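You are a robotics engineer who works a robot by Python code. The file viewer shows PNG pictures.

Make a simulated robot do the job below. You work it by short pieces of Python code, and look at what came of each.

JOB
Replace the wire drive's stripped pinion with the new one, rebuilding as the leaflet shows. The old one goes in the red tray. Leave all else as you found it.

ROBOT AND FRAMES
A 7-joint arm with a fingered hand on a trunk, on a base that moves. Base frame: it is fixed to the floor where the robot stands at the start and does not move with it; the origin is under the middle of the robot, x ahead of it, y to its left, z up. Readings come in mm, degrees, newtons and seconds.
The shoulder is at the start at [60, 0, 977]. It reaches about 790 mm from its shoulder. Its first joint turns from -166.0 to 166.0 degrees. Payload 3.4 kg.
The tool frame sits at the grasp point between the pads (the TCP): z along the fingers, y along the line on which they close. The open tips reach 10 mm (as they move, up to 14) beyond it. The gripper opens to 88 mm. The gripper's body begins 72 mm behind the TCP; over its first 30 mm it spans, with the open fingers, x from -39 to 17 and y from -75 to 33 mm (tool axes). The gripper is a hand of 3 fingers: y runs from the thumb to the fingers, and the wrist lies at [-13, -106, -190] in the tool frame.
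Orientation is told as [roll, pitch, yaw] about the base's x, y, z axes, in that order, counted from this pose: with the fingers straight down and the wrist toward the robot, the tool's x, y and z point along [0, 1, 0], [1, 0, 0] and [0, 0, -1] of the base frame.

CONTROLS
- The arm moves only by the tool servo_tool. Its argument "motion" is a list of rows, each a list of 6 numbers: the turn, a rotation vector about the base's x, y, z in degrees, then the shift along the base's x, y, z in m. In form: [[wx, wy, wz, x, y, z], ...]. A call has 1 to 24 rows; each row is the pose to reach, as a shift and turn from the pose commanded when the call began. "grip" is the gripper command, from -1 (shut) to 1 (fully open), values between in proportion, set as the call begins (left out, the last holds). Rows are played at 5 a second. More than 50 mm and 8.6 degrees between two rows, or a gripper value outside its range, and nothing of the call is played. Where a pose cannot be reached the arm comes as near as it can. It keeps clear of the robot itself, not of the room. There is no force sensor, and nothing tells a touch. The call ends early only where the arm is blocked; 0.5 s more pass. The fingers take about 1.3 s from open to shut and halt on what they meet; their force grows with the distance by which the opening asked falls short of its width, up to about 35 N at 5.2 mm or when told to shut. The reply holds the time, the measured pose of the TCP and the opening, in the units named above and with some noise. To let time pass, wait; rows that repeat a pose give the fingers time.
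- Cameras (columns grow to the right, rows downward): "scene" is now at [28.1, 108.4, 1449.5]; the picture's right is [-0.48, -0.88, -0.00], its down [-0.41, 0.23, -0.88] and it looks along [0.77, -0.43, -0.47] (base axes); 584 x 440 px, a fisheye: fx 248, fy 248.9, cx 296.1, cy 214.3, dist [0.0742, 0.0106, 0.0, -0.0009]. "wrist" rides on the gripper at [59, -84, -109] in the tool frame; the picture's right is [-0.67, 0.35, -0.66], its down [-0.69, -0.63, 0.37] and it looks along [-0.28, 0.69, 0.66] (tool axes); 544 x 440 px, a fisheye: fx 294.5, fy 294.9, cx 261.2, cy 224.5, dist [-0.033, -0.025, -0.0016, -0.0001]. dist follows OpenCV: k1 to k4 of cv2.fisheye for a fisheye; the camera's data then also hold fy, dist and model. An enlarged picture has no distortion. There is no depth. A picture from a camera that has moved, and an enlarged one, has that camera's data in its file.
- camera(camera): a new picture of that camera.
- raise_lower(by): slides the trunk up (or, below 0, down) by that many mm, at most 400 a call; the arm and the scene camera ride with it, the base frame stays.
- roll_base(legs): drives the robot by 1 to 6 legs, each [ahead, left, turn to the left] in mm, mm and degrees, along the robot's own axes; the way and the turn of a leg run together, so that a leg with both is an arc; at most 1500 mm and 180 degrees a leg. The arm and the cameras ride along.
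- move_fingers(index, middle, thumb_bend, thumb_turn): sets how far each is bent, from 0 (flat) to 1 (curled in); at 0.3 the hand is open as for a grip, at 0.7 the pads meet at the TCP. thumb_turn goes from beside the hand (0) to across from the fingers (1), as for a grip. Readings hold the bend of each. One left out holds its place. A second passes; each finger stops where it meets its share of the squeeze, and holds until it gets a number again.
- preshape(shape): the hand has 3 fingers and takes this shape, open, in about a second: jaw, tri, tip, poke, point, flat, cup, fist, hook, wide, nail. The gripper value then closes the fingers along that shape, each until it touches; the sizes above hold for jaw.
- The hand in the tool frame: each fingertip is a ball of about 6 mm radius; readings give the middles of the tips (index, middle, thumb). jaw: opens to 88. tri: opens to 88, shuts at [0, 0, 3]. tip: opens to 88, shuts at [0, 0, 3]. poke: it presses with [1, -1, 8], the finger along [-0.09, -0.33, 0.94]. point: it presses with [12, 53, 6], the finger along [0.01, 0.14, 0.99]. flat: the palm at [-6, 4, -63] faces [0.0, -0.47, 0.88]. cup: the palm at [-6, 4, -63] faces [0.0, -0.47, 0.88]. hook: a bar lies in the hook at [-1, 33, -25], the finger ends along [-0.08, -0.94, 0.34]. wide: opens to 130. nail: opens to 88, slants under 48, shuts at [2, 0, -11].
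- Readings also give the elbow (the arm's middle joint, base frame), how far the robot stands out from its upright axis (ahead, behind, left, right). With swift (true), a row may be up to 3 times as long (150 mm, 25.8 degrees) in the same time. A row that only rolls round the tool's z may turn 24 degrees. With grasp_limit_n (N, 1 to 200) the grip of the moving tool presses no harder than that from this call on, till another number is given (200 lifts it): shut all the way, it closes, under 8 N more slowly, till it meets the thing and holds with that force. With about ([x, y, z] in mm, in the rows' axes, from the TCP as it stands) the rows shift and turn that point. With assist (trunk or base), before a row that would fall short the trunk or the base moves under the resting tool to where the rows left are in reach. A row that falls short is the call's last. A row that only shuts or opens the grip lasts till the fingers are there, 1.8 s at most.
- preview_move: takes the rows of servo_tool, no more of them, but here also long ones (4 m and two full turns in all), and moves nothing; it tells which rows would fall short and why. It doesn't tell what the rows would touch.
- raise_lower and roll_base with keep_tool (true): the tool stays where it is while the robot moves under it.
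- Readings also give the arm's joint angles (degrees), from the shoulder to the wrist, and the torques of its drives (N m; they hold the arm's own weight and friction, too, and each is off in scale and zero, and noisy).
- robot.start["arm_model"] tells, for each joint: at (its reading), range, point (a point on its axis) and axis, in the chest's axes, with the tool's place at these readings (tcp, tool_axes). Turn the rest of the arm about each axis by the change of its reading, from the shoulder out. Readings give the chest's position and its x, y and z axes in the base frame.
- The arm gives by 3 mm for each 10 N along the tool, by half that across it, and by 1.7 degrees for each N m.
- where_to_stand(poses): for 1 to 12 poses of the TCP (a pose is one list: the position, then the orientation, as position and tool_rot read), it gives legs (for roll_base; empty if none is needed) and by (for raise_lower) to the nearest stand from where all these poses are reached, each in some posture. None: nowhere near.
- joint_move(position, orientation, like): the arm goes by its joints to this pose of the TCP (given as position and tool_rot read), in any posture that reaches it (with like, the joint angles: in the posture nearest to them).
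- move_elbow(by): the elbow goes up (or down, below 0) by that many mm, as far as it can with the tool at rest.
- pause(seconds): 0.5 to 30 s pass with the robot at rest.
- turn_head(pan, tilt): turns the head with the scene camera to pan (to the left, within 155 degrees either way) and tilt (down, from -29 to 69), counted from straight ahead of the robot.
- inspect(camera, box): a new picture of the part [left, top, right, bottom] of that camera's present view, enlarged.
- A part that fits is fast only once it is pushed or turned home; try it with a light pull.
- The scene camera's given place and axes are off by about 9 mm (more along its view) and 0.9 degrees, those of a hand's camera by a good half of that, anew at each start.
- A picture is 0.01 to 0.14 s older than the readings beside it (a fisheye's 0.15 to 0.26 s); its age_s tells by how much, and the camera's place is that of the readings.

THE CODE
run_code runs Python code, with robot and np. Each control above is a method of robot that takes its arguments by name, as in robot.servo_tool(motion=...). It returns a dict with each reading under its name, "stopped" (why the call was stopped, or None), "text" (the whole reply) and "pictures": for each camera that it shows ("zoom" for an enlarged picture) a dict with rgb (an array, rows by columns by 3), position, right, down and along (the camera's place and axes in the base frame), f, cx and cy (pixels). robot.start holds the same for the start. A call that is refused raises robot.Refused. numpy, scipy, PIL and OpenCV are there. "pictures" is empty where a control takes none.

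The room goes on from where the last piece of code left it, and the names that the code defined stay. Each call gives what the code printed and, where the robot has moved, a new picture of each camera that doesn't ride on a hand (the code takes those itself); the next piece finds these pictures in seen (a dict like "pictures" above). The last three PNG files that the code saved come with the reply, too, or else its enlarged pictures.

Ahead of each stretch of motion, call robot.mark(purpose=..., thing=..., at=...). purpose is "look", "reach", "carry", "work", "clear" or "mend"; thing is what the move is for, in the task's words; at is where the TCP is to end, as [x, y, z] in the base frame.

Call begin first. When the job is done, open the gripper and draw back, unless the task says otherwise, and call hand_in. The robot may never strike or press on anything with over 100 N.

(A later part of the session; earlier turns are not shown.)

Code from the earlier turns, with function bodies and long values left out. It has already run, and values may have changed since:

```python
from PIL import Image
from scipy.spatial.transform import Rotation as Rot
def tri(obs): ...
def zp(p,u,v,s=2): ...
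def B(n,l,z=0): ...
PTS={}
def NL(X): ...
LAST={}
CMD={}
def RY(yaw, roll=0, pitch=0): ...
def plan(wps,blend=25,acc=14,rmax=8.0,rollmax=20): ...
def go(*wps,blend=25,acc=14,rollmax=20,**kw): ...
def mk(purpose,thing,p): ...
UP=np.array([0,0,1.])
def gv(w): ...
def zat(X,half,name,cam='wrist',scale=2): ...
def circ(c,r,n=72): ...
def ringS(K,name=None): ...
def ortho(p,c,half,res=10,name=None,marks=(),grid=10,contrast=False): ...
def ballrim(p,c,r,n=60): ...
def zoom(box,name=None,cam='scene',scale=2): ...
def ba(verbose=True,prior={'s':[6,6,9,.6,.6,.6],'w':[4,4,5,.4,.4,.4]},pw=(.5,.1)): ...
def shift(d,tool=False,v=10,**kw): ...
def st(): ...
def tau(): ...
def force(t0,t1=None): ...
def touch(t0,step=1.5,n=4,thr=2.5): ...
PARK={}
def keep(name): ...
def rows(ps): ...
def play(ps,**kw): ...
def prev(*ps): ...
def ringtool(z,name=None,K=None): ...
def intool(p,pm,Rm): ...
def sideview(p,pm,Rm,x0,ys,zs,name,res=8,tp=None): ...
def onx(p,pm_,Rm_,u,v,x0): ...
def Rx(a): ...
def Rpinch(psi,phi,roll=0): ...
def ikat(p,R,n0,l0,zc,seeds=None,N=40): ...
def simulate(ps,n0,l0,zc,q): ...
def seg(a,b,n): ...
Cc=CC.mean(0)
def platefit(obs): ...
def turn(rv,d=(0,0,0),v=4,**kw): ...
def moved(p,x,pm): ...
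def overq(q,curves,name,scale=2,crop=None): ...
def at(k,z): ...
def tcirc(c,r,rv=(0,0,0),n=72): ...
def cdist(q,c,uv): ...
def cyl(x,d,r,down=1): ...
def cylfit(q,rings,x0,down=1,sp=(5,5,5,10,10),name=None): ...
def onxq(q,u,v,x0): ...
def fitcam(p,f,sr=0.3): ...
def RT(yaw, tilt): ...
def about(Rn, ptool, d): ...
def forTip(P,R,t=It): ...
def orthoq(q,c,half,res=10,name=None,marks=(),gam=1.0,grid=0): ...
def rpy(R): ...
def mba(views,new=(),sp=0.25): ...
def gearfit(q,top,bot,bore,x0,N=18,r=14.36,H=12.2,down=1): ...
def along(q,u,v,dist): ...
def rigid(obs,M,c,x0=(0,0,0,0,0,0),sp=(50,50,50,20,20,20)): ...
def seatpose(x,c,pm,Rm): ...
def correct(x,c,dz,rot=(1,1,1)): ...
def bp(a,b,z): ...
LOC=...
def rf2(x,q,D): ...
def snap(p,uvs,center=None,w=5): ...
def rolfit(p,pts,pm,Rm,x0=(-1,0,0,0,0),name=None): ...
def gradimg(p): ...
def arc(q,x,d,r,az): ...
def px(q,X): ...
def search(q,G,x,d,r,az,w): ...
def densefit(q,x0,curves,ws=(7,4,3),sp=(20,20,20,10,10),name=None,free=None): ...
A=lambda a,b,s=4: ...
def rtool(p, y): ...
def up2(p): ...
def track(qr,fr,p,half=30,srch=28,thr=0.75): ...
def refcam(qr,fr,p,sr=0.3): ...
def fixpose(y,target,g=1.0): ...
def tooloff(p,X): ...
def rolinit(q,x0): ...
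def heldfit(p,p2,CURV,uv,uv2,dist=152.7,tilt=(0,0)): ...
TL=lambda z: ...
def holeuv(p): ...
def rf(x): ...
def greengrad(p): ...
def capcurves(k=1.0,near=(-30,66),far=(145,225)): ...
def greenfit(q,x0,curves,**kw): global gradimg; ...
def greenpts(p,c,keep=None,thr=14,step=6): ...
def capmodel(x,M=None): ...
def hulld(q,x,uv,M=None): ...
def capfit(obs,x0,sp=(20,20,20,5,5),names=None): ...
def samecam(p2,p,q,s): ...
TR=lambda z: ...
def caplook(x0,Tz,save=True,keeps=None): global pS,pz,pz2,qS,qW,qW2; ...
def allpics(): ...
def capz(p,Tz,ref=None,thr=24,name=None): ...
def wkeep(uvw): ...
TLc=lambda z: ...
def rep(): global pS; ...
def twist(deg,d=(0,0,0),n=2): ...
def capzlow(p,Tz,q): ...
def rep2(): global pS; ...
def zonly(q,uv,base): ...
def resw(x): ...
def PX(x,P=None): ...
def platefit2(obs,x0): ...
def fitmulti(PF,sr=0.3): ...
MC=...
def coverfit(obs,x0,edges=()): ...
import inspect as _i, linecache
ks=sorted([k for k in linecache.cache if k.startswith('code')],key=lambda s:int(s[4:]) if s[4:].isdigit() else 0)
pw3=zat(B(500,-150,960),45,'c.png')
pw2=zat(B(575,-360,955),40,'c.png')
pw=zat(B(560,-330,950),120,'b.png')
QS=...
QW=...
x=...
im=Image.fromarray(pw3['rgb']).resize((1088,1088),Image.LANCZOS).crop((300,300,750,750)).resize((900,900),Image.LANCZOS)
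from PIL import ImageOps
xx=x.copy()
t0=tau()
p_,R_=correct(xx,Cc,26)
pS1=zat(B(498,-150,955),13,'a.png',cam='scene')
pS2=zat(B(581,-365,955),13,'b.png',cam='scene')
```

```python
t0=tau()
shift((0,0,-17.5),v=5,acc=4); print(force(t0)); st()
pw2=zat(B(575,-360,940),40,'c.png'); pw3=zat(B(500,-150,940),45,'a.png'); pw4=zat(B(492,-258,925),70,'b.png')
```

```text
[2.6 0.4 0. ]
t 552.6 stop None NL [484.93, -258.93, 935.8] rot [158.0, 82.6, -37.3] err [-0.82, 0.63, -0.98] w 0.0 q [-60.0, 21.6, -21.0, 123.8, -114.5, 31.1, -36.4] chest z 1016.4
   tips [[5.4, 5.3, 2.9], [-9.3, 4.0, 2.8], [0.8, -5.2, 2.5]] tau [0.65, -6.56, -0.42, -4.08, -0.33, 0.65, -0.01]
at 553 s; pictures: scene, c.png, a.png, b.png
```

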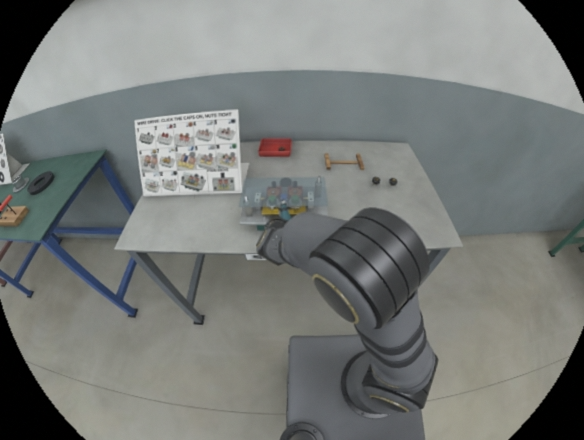

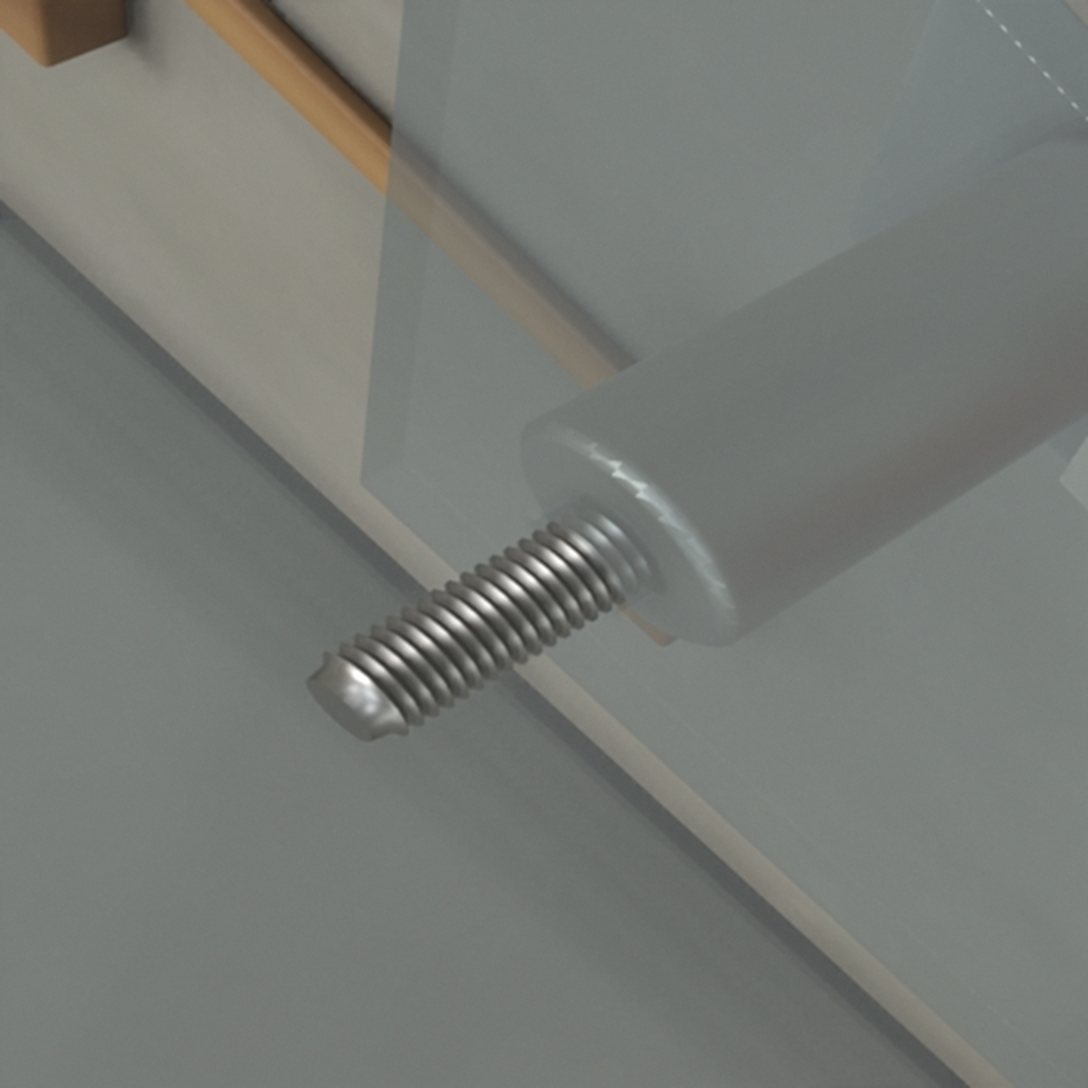

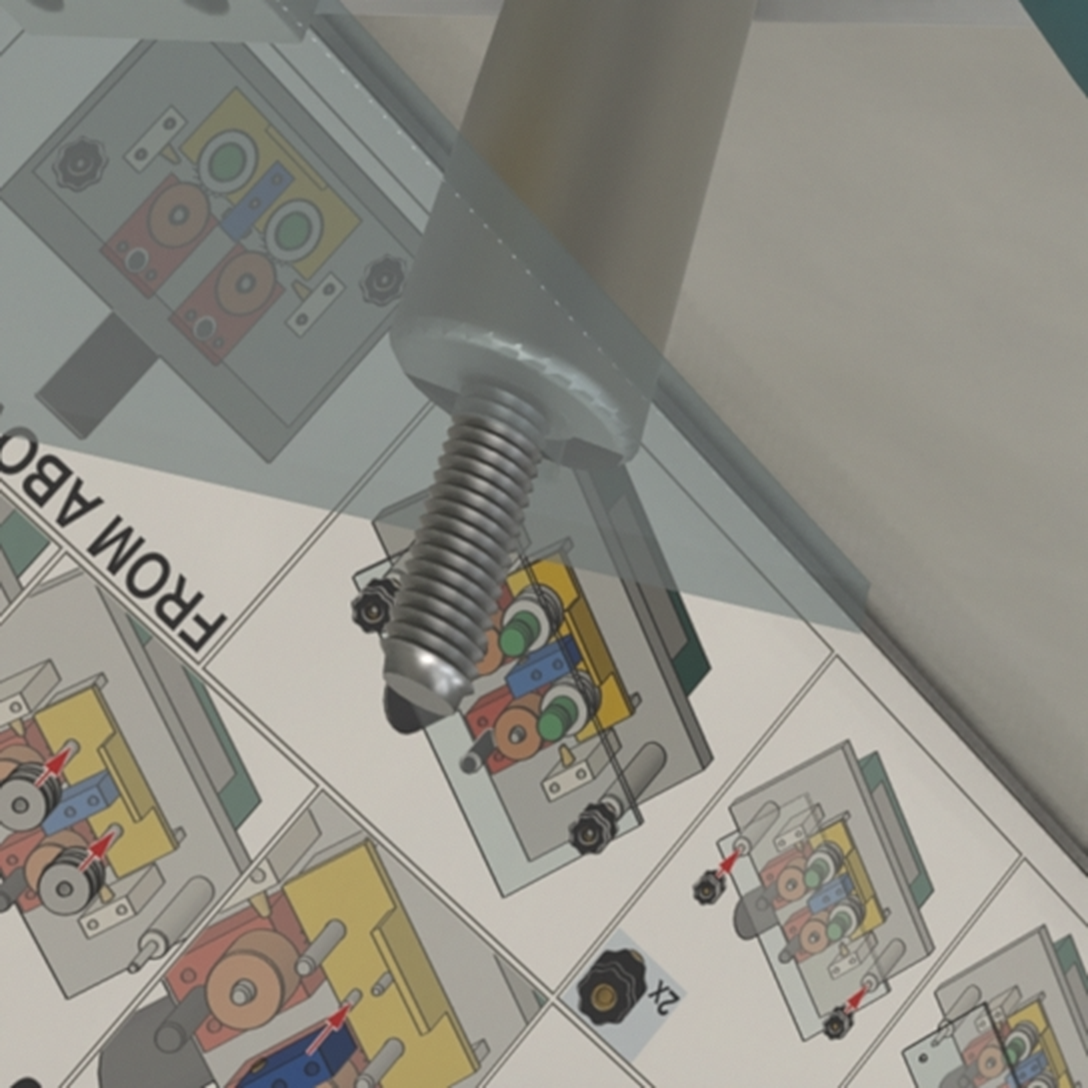

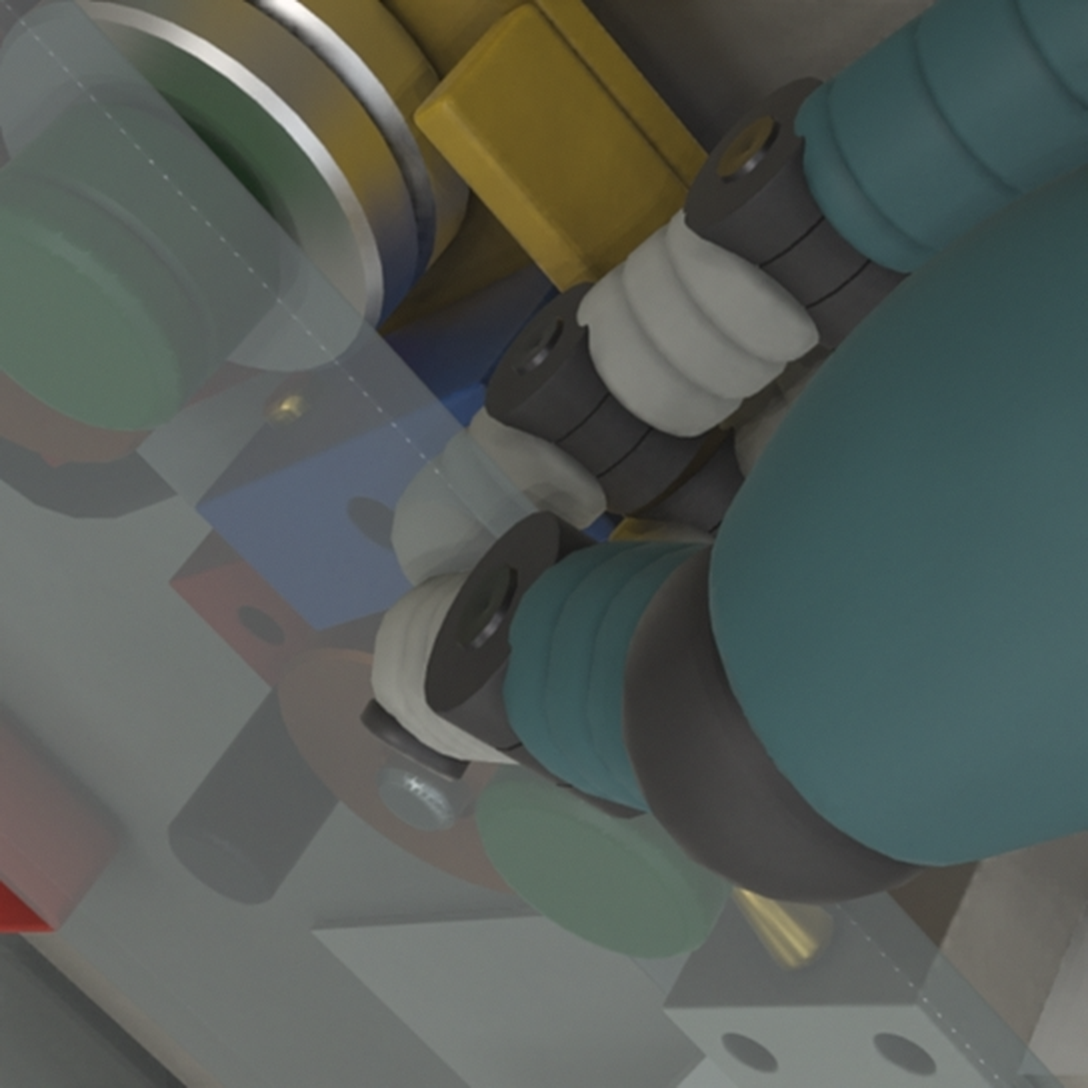

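```python
pS1=zat(B(498,-150,945),13,'a.png',cam='scene'); pS2=zat(B(581,-365,945),13,'b.png',cam='scene')
QW=fitmulti([(pw2,{'s2':(339,708)}),(pw3,{'s1':(425,701)}),(pw4,{'b1':(372,522),'pR':(415,795)} if False else {'lipTBR':(414,115)})])
x=coverfit([(QW(pw2),{'BR':(360,482)}),(QW(pw3),{'FL':(862,632),'FLb':(870,583)})],(0,0,1,0,0,0),edges=[(QW(pw3),'FL','FR',[(340,70),(470,210),(600,348)]),(QW(pw2),'FL','FR',[(990,12),(1080,110)]),(QW(pw4),'FL','FR',[(150,160),(280,300),(435,470),(960,1030)])])
```

```text
cam [-0.19, 0.55, -0.77, -0.17, 1.02, -0.41] res [0.2, -2.6, 2.1, -0.8, -2.2, 3.3]
shift [-2.59, 7.09, -0.32] rot [-3.04, 2.44, -4.29] res [-0.0, 0.0, -0.5, -0.3, 0.8, 0.0, -1.2, -0.9, 0.3, -0.0, -0.2, -0.0, 0.3, -0.7, 3.0]
h1b off stud top [5.29, 9.54, -28.63]
h2b off stud top [-10.86, 4.17, -20.19]
at 553 s; pictures: a.png, b.png
```

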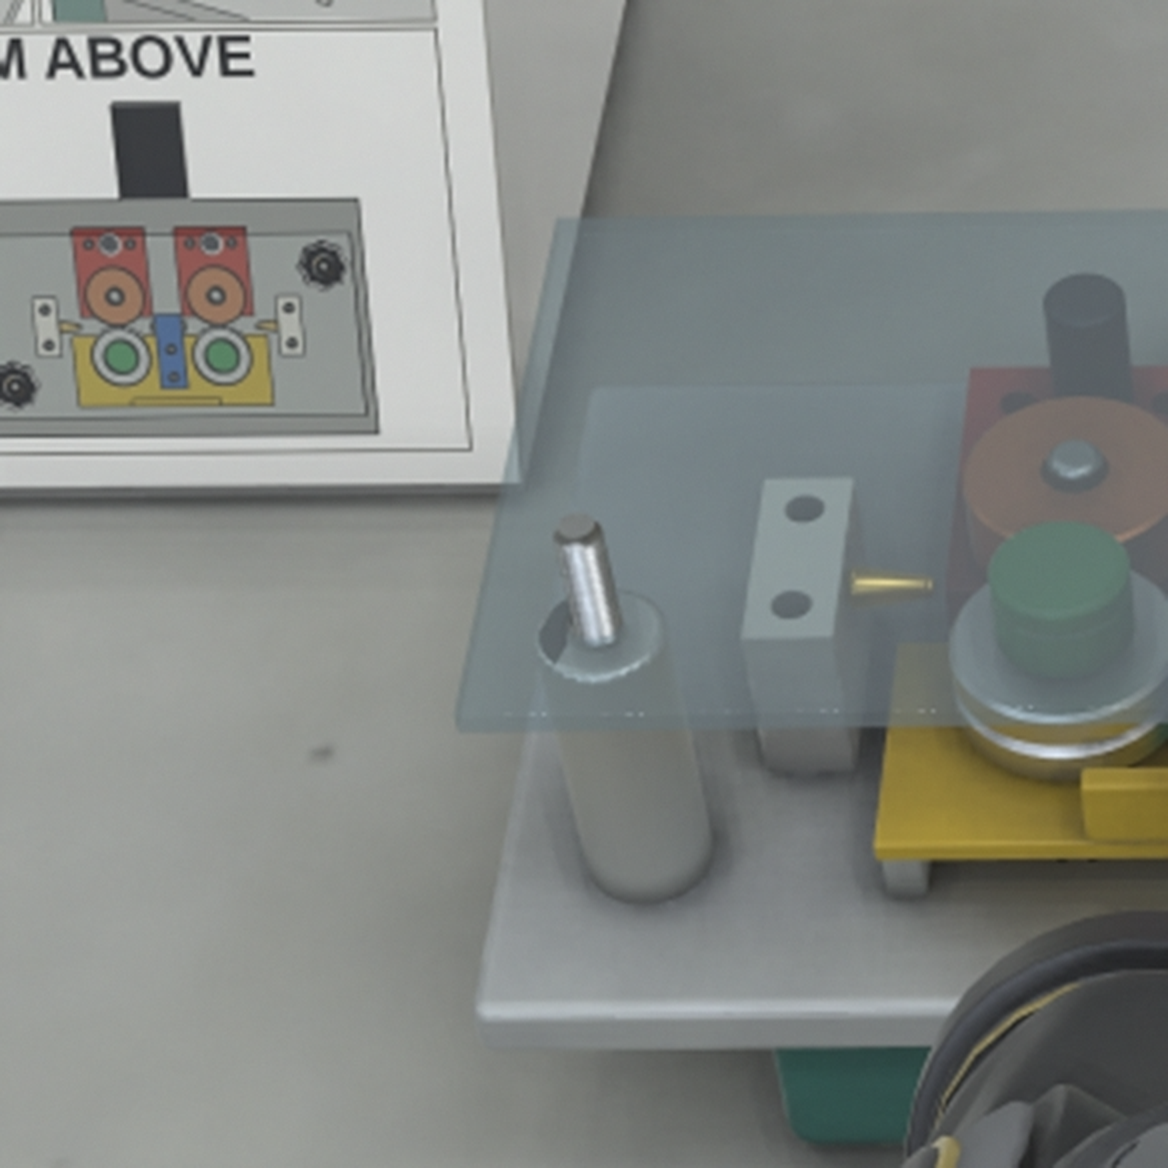

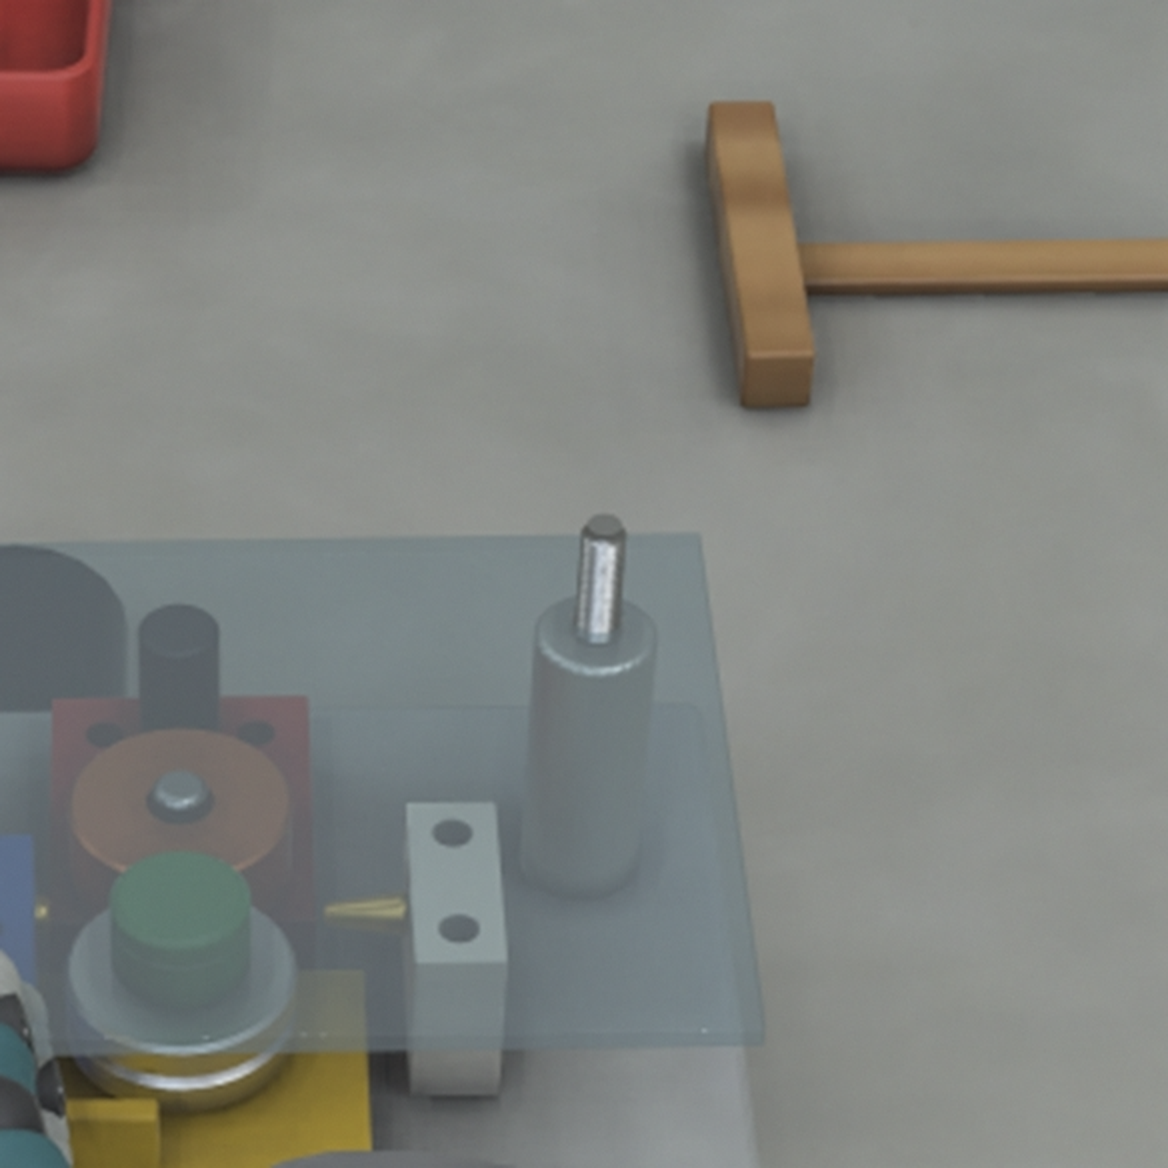

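```python
QS=fitmulti([(pS1,{'s1':(576,527),'wL1':(791,604),'wL2':(804,509),'pL':(1075,460)}),(pS2,{'s2':(604,526),'wR1':(459,928),'wR2':(452,833),'pR':(180,789)})])
x=coverfit([(QS(pS1),{'FL':(455,716),'FLb':(458,731),'BL':(557,219)}),(QS(pS2),{'FR':(766,1030),'FRb':(764,1044),'BR':(700,533)}),(QW(pw2),{'BR':(360,482)}),(QW(pw3),{'FL':(862,632),'FLb':(870,583)})],(0,0,1,0,0,0),edges=[(QW(pw3),'FL','FR',[(340,70),(470,210),(600,348)]),(QW(pw2),'FL','FR',[(990,12),(1080,110)]),(QW(pw4),'FL','FR',[(150,160),(280,300),(435,470),(960,1030)])])
print(NL(CMD['p']))
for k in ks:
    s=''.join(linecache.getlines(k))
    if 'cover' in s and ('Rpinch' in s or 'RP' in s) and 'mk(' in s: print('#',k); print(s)
```

```text
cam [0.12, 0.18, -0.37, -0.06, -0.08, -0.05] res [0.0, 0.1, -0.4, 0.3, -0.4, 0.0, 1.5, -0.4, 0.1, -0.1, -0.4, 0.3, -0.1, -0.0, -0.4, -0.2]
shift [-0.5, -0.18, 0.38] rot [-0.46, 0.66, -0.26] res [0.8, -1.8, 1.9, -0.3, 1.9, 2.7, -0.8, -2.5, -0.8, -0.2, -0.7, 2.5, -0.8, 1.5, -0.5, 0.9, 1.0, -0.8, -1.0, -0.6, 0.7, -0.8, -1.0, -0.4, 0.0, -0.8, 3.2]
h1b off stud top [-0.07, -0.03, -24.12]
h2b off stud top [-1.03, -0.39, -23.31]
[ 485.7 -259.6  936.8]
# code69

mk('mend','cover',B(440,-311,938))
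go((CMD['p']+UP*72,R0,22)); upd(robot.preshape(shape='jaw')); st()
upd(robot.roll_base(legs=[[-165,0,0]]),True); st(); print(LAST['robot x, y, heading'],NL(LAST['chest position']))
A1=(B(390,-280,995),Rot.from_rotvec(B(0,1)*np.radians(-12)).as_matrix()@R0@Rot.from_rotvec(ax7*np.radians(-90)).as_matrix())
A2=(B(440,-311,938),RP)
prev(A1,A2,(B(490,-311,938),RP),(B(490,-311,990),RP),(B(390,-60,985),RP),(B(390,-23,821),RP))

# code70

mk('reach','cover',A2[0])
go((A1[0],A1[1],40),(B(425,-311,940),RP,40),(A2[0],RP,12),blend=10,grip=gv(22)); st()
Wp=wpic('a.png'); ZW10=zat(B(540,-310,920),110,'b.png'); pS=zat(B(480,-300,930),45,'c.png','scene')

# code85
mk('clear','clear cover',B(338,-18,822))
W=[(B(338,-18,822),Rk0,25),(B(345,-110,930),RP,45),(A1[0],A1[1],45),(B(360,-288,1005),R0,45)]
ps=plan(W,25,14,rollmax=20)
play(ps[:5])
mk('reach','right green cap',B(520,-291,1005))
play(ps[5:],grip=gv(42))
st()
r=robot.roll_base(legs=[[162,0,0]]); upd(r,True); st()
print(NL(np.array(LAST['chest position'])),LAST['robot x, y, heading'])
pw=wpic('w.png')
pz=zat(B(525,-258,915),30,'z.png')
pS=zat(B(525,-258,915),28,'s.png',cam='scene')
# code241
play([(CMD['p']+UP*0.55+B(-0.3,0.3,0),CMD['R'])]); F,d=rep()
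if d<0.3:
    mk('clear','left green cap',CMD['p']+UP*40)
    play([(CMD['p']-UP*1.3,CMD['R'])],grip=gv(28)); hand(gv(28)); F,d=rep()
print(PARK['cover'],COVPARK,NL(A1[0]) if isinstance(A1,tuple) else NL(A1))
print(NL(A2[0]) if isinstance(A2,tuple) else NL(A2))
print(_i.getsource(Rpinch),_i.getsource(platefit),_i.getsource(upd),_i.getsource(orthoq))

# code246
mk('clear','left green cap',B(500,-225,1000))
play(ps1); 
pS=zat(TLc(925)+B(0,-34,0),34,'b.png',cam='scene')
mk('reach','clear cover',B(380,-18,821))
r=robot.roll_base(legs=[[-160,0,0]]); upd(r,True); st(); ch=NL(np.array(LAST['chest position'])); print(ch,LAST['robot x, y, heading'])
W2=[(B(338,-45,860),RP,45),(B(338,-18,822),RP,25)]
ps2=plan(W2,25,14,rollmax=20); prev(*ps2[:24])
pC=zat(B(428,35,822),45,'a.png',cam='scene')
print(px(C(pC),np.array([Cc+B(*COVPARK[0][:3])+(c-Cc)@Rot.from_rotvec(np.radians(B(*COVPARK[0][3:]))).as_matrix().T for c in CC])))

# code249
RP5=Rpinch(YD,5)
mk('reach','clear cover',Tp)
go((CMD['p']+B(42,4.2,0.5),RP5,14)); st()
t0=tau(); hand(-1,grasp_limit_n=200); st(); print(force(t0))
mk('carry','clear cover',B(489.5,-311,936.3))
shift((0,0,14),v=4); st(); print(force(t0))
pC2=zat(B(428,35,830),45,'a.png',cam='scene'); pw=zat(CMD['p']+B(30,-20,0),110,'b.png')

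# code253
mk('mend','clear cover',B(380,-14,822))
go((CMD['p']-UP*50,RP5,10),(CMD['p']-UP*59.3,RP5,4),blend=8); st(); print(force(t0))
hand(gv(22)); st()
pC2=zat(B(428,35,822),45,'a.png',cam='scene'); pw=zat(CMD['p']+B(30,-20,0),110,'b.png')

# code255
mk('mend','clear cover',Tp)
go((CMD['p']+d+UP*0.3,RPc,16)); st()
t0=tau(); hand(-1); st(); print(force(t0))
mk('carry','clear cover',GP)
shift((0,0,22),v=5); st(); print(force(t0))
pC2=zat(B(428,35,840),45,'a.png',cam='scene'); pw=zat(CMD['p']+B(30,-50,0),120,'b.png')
at 553 s; pictures: none, as the robot has not moved
```

```python
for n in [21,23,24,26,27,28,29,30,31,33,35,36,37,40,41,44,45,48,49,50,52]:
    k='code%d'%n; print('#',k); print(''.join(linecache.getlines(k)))
print(LOC['nut2'],LOC['nut1'],{k:(NL(PARK[k]['cp']),rpy(PARK[k]['R']),PARK[k]['tips'],PARK[k]['w']) for k in('nut1','nut2')})
```

```text
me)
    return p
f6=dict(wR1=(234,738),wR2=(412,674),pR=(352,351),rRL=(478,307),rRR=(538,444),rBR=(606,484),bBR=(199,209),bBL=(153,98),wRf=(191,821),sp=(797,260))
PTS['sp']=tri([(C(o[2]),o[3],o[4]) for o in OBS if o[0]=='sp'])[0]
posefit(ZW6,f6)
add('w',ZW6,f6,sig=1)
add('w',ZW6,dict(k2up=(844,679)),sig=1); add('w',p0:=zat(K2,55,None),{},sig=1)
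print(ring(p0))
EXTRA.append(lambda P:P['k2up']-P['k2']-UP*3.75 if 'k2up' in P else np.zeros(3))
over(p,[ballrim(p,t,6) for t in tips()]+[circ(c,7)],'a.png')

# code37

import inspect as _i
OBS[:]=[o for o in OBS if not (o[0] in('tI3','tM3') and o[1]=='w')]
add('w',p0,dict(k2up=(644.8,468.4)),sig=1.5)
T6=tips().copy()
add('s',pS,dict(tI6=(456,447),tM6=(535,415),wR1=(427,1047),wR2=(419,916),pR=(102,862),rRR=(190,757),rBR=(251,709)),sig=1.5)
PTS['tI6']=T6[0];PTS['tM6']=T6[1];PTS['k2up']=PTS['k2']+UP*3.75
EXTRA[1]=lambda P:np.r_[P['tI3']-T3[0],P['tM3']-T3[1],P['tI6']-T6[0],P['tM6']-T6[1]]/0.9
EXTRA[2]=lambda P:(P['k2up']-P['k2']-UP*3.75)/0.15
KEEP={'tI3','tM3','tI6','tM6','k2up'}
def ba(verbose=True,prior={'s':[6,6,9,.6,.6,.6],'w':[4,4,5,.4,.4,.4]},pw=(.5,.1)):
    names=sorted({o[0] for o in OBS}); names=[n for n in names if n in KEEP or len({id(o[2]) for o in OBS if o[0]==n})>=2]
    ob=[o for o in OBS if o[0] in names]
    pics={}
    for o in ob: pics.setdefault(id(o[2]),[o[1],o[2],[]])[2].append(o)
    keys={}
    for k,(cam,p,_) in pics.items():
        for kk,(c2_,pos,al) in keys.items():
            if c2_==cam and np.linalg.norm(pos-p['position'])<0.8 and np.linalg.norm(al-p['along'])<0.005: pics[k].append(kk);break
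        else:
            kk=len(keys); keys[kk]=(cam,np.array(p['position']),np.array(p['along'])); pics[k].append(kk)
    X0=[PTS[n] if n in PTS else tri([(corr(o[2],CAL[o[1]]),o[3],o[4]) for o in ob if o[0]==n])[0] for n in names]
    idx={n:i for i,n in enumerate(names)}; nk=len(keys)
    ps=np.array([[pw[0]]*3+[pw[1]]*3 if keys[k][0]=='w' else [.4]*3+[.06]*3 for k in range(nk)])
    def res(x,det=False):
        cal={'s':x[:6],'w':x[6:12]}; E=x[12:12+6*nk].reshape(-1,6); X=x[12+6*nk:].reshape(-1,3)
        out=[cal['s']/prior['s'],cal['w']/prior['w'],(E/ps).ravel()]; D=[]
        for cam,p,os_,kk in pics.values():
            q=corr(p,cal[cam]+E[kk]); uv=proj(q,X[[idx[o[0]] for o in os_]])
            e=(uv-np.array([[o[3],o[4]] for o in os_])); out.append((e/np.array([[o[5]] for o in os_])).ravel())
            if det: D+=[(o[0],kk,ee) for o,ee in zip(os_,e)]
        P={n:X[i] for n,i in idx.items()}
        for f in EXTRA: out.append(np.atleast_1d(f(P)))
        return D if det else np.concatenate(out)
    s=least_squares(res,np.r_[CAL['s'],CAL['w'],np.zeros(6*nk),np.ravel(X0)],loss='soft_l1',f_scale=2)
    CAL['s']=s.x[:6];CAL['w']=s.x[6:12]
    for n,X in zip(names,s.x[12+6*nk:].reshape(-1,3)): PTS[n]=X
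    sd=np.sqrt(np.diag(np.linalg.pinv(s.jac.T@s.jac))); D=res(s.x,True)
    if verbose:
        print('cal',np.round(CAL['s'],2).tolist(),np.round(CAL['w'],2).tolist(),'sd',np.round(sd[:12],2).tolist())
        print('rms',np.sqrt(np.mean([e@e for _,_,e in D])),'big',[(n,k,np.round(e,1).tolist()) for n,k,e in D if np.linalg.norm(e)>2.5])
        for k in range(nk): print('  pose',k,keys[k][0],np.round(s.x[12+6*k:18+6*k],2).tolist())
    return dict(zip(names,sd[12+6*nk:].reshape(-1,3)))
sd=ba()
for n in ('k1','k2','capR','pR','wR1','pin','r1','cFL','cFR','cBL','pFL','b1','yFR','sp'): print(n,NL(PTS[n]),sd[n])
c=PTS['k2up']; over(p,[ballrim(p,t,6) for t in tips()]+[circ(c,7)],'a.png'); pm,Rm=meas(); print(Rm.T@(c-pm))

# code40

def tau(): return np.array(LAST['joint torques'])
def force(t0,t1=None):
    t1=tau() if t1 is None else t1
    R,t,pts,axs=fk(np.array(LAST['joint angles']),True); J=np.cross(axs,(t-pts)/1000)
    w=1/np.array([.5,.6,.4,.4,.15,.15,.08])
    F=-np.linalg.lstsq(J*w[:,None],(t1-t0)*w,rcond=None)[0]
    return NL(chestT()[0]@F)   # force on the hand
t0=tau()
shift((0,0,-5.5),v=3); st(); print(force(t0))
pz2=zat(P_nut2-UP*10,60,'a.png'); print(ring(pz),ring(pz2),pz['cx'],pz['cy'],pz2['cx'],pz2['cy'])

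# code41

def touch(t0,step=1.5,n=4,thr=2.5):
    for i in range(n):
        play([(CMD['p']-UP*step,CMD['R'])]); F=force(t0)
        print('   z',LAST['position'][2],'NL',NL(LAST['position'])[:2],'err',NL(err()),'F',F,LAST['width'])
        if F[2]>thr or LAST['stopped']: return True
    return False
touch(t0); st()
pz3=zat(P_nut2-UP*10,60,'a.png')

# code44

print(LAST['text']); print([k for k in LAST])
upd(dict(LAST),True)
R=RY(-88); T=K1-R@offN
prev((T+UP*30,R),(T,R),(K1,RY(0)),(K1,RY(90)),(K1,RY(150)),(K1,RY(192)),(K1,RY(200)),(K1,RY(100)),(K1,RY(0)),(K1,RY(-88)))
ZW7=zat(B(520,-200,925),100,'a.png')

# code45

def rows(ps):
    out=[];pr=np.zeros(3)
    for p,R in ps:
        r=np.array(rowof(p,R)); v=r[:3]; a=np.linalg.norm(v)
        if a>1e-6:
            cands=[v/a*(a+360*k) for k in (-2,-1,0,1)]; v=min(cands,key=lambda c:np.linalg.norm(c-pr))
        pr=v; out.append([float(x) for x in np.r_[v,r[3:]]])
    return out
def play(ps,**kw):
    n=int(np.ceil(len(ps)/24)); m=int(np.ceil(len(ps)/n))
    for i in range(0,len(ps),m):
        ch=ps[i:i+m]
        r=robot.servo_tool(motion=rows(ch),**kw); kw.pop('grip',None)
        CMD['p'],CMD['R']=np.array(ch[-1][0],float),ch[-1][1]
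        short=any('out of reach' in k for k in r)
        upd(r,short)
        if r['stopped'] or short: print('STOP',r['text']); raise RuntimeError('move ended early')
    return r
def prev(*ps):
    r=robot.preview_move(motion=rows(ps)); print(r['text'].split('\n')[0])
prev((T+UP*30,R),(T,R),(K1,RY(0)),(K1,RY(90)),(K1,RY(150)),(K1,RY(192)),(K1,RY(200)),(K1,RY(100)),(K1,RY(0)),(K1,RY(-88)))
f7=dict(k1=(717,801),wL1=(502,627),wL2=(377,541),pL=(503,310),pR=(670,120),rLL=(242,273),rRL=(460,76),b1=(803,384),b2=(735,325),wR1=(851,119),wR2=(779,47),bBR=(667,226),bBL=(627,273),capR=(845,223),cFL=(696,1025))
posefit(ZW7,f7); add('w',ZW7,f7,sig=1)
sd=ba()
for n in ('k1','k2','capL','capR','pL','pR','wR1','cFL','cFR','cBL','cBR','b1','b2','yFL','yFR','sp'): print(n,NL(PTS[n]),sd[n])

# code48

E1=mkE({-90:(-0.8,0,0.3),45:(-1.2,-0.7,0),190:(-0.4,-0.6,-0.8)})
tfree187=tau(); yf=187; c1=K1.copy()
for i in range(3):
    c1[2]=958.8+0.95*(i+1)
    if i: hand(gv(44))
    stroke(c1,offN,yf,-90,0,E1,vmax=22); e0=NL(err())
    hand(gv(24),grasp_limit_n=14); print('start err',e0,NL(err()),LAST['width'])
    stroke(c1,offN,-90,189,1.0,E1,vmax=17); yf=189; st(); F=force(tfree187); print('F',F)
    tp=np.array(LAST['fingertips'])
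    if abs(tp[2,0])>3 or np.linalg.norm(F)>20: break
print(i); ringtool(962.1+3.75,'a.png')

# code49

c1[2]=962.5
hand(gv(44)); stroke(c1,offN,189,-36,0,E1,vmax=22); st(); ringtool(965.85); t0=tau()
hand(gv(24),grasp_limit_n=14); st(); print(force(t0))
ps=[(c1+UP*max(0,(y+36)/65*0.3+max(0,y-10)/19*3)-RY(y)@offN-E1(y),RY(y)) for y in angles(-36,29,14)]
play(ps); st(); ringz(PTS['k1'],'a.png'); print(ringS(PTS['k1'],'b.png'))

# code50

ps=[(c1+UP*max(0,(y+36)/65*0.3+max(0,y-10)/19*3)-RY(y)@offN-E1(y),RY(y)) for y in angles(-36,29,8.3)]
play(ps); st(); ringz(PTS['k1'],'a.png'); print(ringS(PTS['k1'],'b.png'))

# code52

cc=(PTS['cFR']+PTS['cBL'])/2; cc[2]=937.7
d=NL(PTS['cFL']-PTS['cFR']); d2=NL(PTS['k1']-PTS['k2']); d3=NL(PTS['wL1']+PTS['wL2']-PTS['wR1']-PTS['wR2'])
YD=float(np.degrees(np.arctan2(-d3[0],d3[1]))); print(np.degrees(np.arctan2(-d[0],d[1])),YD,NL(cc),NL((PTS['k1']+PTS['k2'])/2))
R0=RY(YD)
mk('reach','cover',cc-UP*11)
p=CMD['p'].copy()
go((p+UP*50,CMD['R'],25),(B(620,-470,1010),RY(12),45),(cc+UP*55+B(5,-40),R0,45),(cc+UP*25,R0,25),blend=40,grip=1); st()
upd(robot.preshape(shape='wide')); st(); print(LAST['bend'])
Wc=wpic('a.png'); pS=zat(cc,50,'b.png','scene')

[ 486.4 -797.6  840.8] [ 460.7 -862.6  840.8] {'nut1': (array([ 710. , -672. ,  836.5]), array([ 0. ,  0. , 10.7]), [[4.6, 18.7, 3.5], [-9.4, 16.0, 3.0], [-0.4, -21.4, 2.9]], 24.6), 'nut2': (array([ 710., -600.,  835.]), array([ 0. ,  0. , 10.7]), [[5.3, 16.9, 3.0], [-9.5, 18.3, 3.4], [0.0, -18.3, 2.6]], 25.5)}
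at 553 s; pictures: none, as the robot has not moved
```

```python
mk('clear','clear cover',B(440,-260,938))
t0=tau()
play([(CMD['p']+UP*0.9+B(-0.3,0,0),CMD['R']),(CMD['p']+UP*1.0+B(-0.6,0,0),CMD['R'])],grip=gv(11)); st(); print(force(t0))
pw4=zat(B(492,-258,925),70,'b.png')
```

```text
t 554.2 stop None NL [482.02, -260.0, 938.6] rot [158.9, 82.5, -36.1] err [-3.13, -0.44, 0.82] w 11.7 q [-60.1, 20.9, -21.0, 124.2, -114.4, 31.1, -36.7] chest z 1017.3
   tips [[5.2, 12.2, 2.7], [-9.4, 9.8, 1.9], [1.0, -12.0, 3.3]] tau [1.6, -5.56, -1.62, -2.92, -0.04, 0.22, 0.07]
[-2.9  1.3  3.9]
at 554 s; pictures: scene, b.png
```

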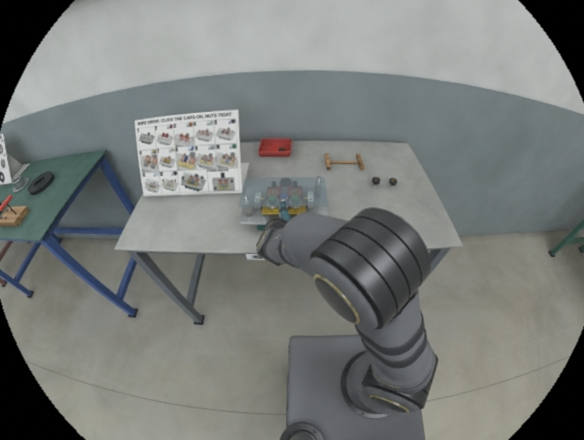

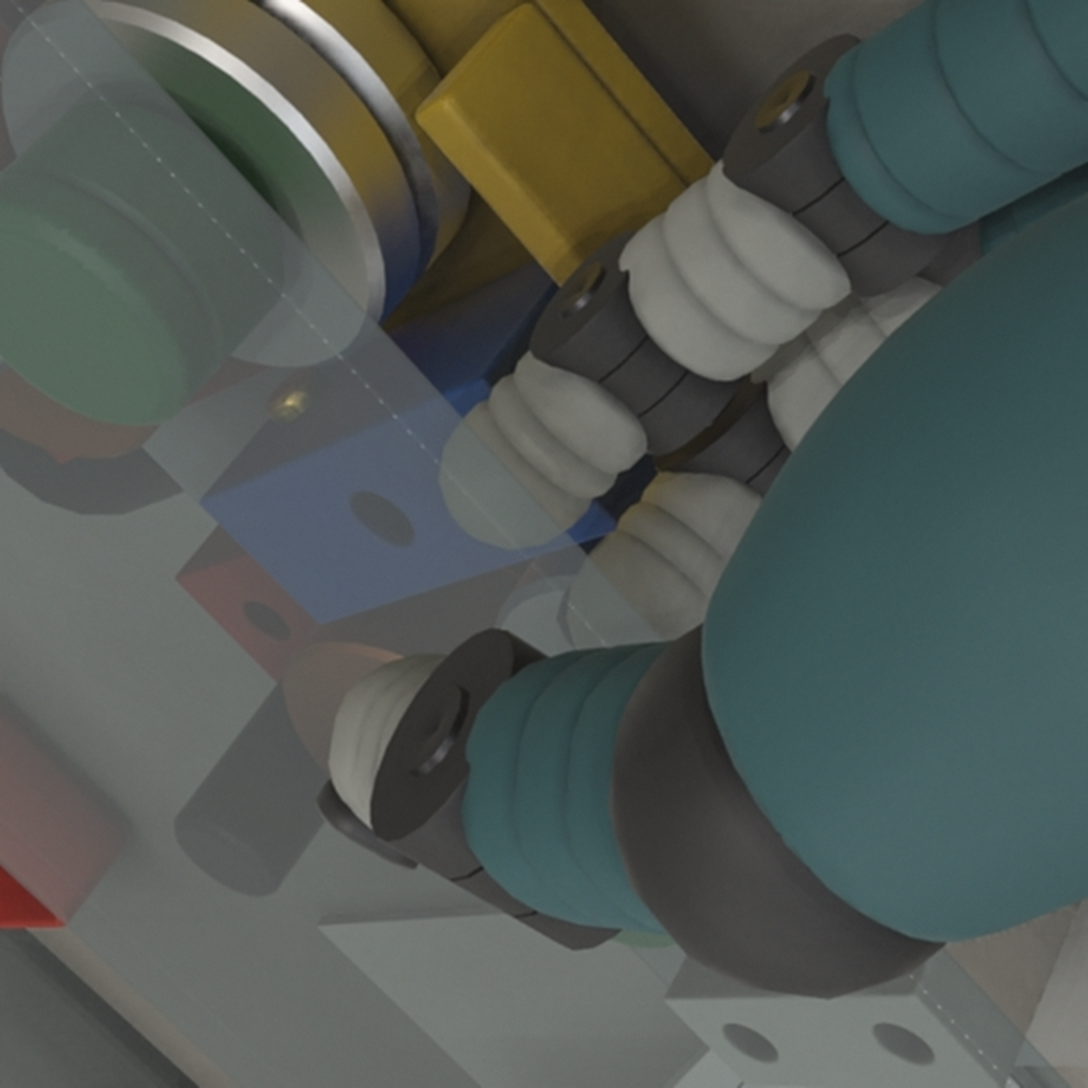

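```python
Rc_=CMD['R'].copy(); p=CMD['p'].copy()
W=[(p+B(-42,0,0.5),Rc_,14),(B(400,-290,975),Rot.from_rotvec(Rot.from_matrix(RY(29)@Rc_.T).as_rotvec()*0.3).as_matrix()@Rc_,40),(B(385,-370,1015),RY(29),45)]
ps=plan(W,18,10); print(len(ps), np.degrees(np.linalg.norm(Rot.from_matrix(RY(29)@Rc_.T).as_rotvec()))); prev(*ps[:24])
ch=NL(np.array(LAST['chest position'])); print(ch)
try:
    o=simulate(ps,ch[0],ch[1],ch[2],np.array(LAST['joint angles'])); print(o)
except Exception as e: print(e)
for p_,R_ in ps: print(NL(p_).round(0),NL(R_[:,2]).round(2),'cam',NL(p_+R_@np.array([59,-84,-109.])).round(0))
```

```text
27 164.80584170668547
every row is in reach
[ -31.9 -465.4 1017.3]
[(array([ -60.5,   20. ,  -20.9,  125.7, -113.8,   32. ,  -36.9]), np.float64(4.0361875470267823e-13)), (array([ -61.8,   18.2,  -20.4,  128.2, -112.9,   33.7,  -36.9]), np.float64(4.502831808973003e-13)), (array([ -62.9,   16.5,  -19.8,  130.4, -112. ,   35.2,  -37. ]), np.float64(7.256903007383371e-13)), (array([ -63.8,   15.1,  -19.3,  131.4, -109.2,   36.1,  -37. ]), np.float64(3.3360717756158107e-13)), (array([ -64.1,   13.5,  -18.8,  131.3, -104.2,   36.3,  -36.9]), np.float64(2.7873380856524253e-12)), (array([-64.4,  11.4, -18.3, 130.9, -97.5,  36.6, -36.9]), np.float64(5.636559033804921e-13)), (array([-64.5,   9. , -17.7, 130.4, -90.3,  37.1, -36.7]), np.float64(7.372234200636191e-13)), (array([-64.5,   6.7, -17.3, 129.8, -83.5,  37.7, -36.4]), np.float64(4.2577950274172583e-13)), (array([-64.3,   4.3, -16.9, 129.2, -77.1,  38.5, -35.8]), np.float64(5.121174404695622e-13)), (array([-64.1,   1.9, -16.8, 128.5, -71. ,  39.3, -35.1]), np.float64(1.8428122354809214e-13)), (array([-63.5,   0.3, -17.1, 127.6, -65.8,  39.5, -34. ]), np.float64(1.1622856298451183e-13)), (array([-62.6,  -1. , -17.7, 126.5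, -60.7,  39.2, -32.9]), np.float64(4.540920731576607e-13)), (array([-61.7,  -2.3, -18.6, 125.4, -55.6,  39. , -31.8]), np.float64(3.566880705980826e-13)), (array([-60.8,  -3.6, -19.6, 124.5, -50.6,  38.7, -30.8]), np.float64(2.6102541321915324e-13)), (array([-59.9,  -4.9, -20.8, 123.7, -45.6,  38.5, -29.7]), np.float64(4.748741661638747e-13)), (array([-59. ,  -6.2, -22.1, 123.1, -40.8,  38.2, -28.7]), np.float64(4.222641093500969e-13)), (array([-58.2,  -7.6, -23.6, 122.6, -36. ,  37.9, -27.6]), np.float64(4.847878966490666e-13)), (array([-57.3,  -9. , -25.2, 122.2, -31.3,  37.7, -26.5]), np.float64(2.8765910987566596e-13)), (array([-56.6, -10.4, -26.9, 122. , -26.7,  37.4, -25.3]), np.float64(4.1972367245070297e-13)), (array([-55.8, -11.8, -28.8, 122. , -22.3,  37.1, -24.1]), np.float64(4.631658278209449e-13)), (array([-55.1, -13.3, -30.7, 122.2, -18. ,  36.8, -22.7]), np.float64(3.1322472623511187e-13)), (array([-54.5, -14.8, -32.7, 122.5, -13.9,  36.5, -21.2]), np.float64(3.731754333357857e-13)), (array([-53.8, -16.3, -34.7, 123. , -10. ,  36.1, -19.5]), np.float64(2.351908614350502e-13)), (array([-53.2, -17.7, -36.3, 123.5,  -7. ,  35.8, -17.9]), np.float64(3.111780651137767e-13)), (array([-52.8, -18.7, -37.5, 124. ,  -4.8,  35.5, -16.7]), np.float64(4.1309940537355563e-13)), (array([-52.5, -19.3, -38.2, 124.3,  -3.5,  35.3, -16. ]), np.float64(3.1580432522628595e-13)), (array([-52.3, -19.6, -38.5, 124.5,  -2.9,  35.2, -15.6]), np.float64(2.77906824262711e-13))]
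[ 476. -260.  938.] [1.  0.1 0.1] cam [ 361. -321. 1011.]
[ 462. -260.  938.] [1.  0.1 0.1] cam [ 347. -321. 1011.]
[ 450. -260.  939.] [1.  0.1 0.1] cam [ 335. -321. 1012.]
[ 442. -261.  940.] [1.  0.  0.1] cam [ 326. -322. 1013.]
[ 437. -264.  944.] [ 1.  -0.   0.1] cam [ 318. -322. 1014.]
[ 430. -269.  949.] [ 1.  -0.1  0.1] cam [ 309. -323. 1018.]
[ 423. -273.  955.] [ 1.  -0.2  0. ] cam [ 299. -324. 1021.]
[ 417. -278.  961.] [ 0.9 -0.3 -0. ] cam [ 289. -324. 1026.]
[ 410. -283.  967.] [ 0.9 -0.4 -0.1] cam [ 280. -324. 1031.]
[ 403. -288.  973.] [ 0.9 -0.5 -0.2] cam [ 272. -323. 1036.]
[ 399. -293.  977.] [ 0.8 -0.5 -0.2] cam [ 267. -323. 1040.]
[ 398. -299.  979.] [ 0.8 -0.6 -0.3] cam [ 265. -323. 1044.]
[ 397. -304.  982.] [ 0.7 -0.6 -0.4] cam [ 264. -323. 1048.]
[ 396. -310.  985.] [ 0.6 -0.6 -0.5] cam [ 263. -323. 1053.]
[ 395. -315.  988.] [ 0.6 -0.6 -0.5] cam [ 263. -323. 1058.]
[ 394. -321.  990.] [ 0.5 -0.6 -0.6] cam [ 264. -324. 1064.]
[ 393. -326.  993.] [ 0.4 -0.6 -0.7] cam [ 265. -325. 1070.]
[ 392. -332.  996.] [ 0.4 -0.6 -0.8] cam [ 266. -327. 1076.]
[ 391. -337.  999.] [ 0.3 -0.5 -0.8] cam [ 268. -330. 1083.]
[ 390. -343. 1001.] [ 0.2 -0.4 -0.9] cam [ 270. -333. 1090.]
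[ 389. -348. 1004.] [ 0.2 -0.4 -0.9] cam [ 272. -336. 1097.]
[ 388. -354. 1007.] [ 0.1 -0.3 -0.9] cam [ 275. -341. 1104.]
[ 387. -359. 1010.] [ 0.1 -0.2 -1. ] cam [ 277. -346. 1111.]
[ 386. -364. 1012.] [ 0.  -0.1 -1. ] cam [ 280. -351. 1116.]
[ 386. -367. 1013.] [ 0.  -0.1 -1. ] cam [ 281. -355. 1120.]
[ 385. -369. 1015.] [ 0. -0. -1.] cam [ 282. -358. 1123.]
[ 385. -370. 1015.] [ 0.  0. -1.] cam [ 283. -359. 1124.]
at 554 s; pictures: scene
```

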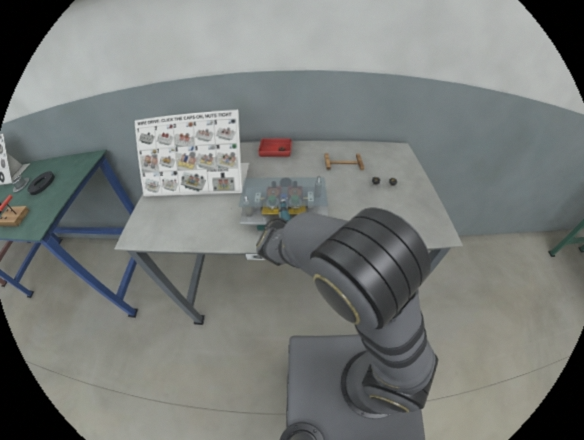

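```python
mk('clear','clear cover',W[0][0])
play(ps[:5])
mk('reach','right nut',LOC['nut2'])
play(ps[5:],grip=gv(48)); st()
pS1=zat(B(498,-150,945),13,'a.png',cam='scene'); pS2=zat(B(581,-365,945),13,'b.png',cam='scene')
pw=zat(B(540,-258,930),150,'c.png')
```

```text
t 560.5 stop None NL [385.15, -370.93, 1015.6] rot [-0.2, -0.3, 11.0] err [0.15, -0.93, 0.6] w 45.9 q [-53.4, -19.8, -38.9, 124.5, -3.4, 35.2, -15.6] chest z 1017.1
   tips [[5.0, 30.1, 2.6], [-8.6, 30.0, 3.0], [0.5, -30.4, 2.8]] tau [0.73, -1.43, 1.08, -4.92, 0.2, -0.48, 0.06]
at 561 s; pictures: scene, a.png, b.png, c.png
```

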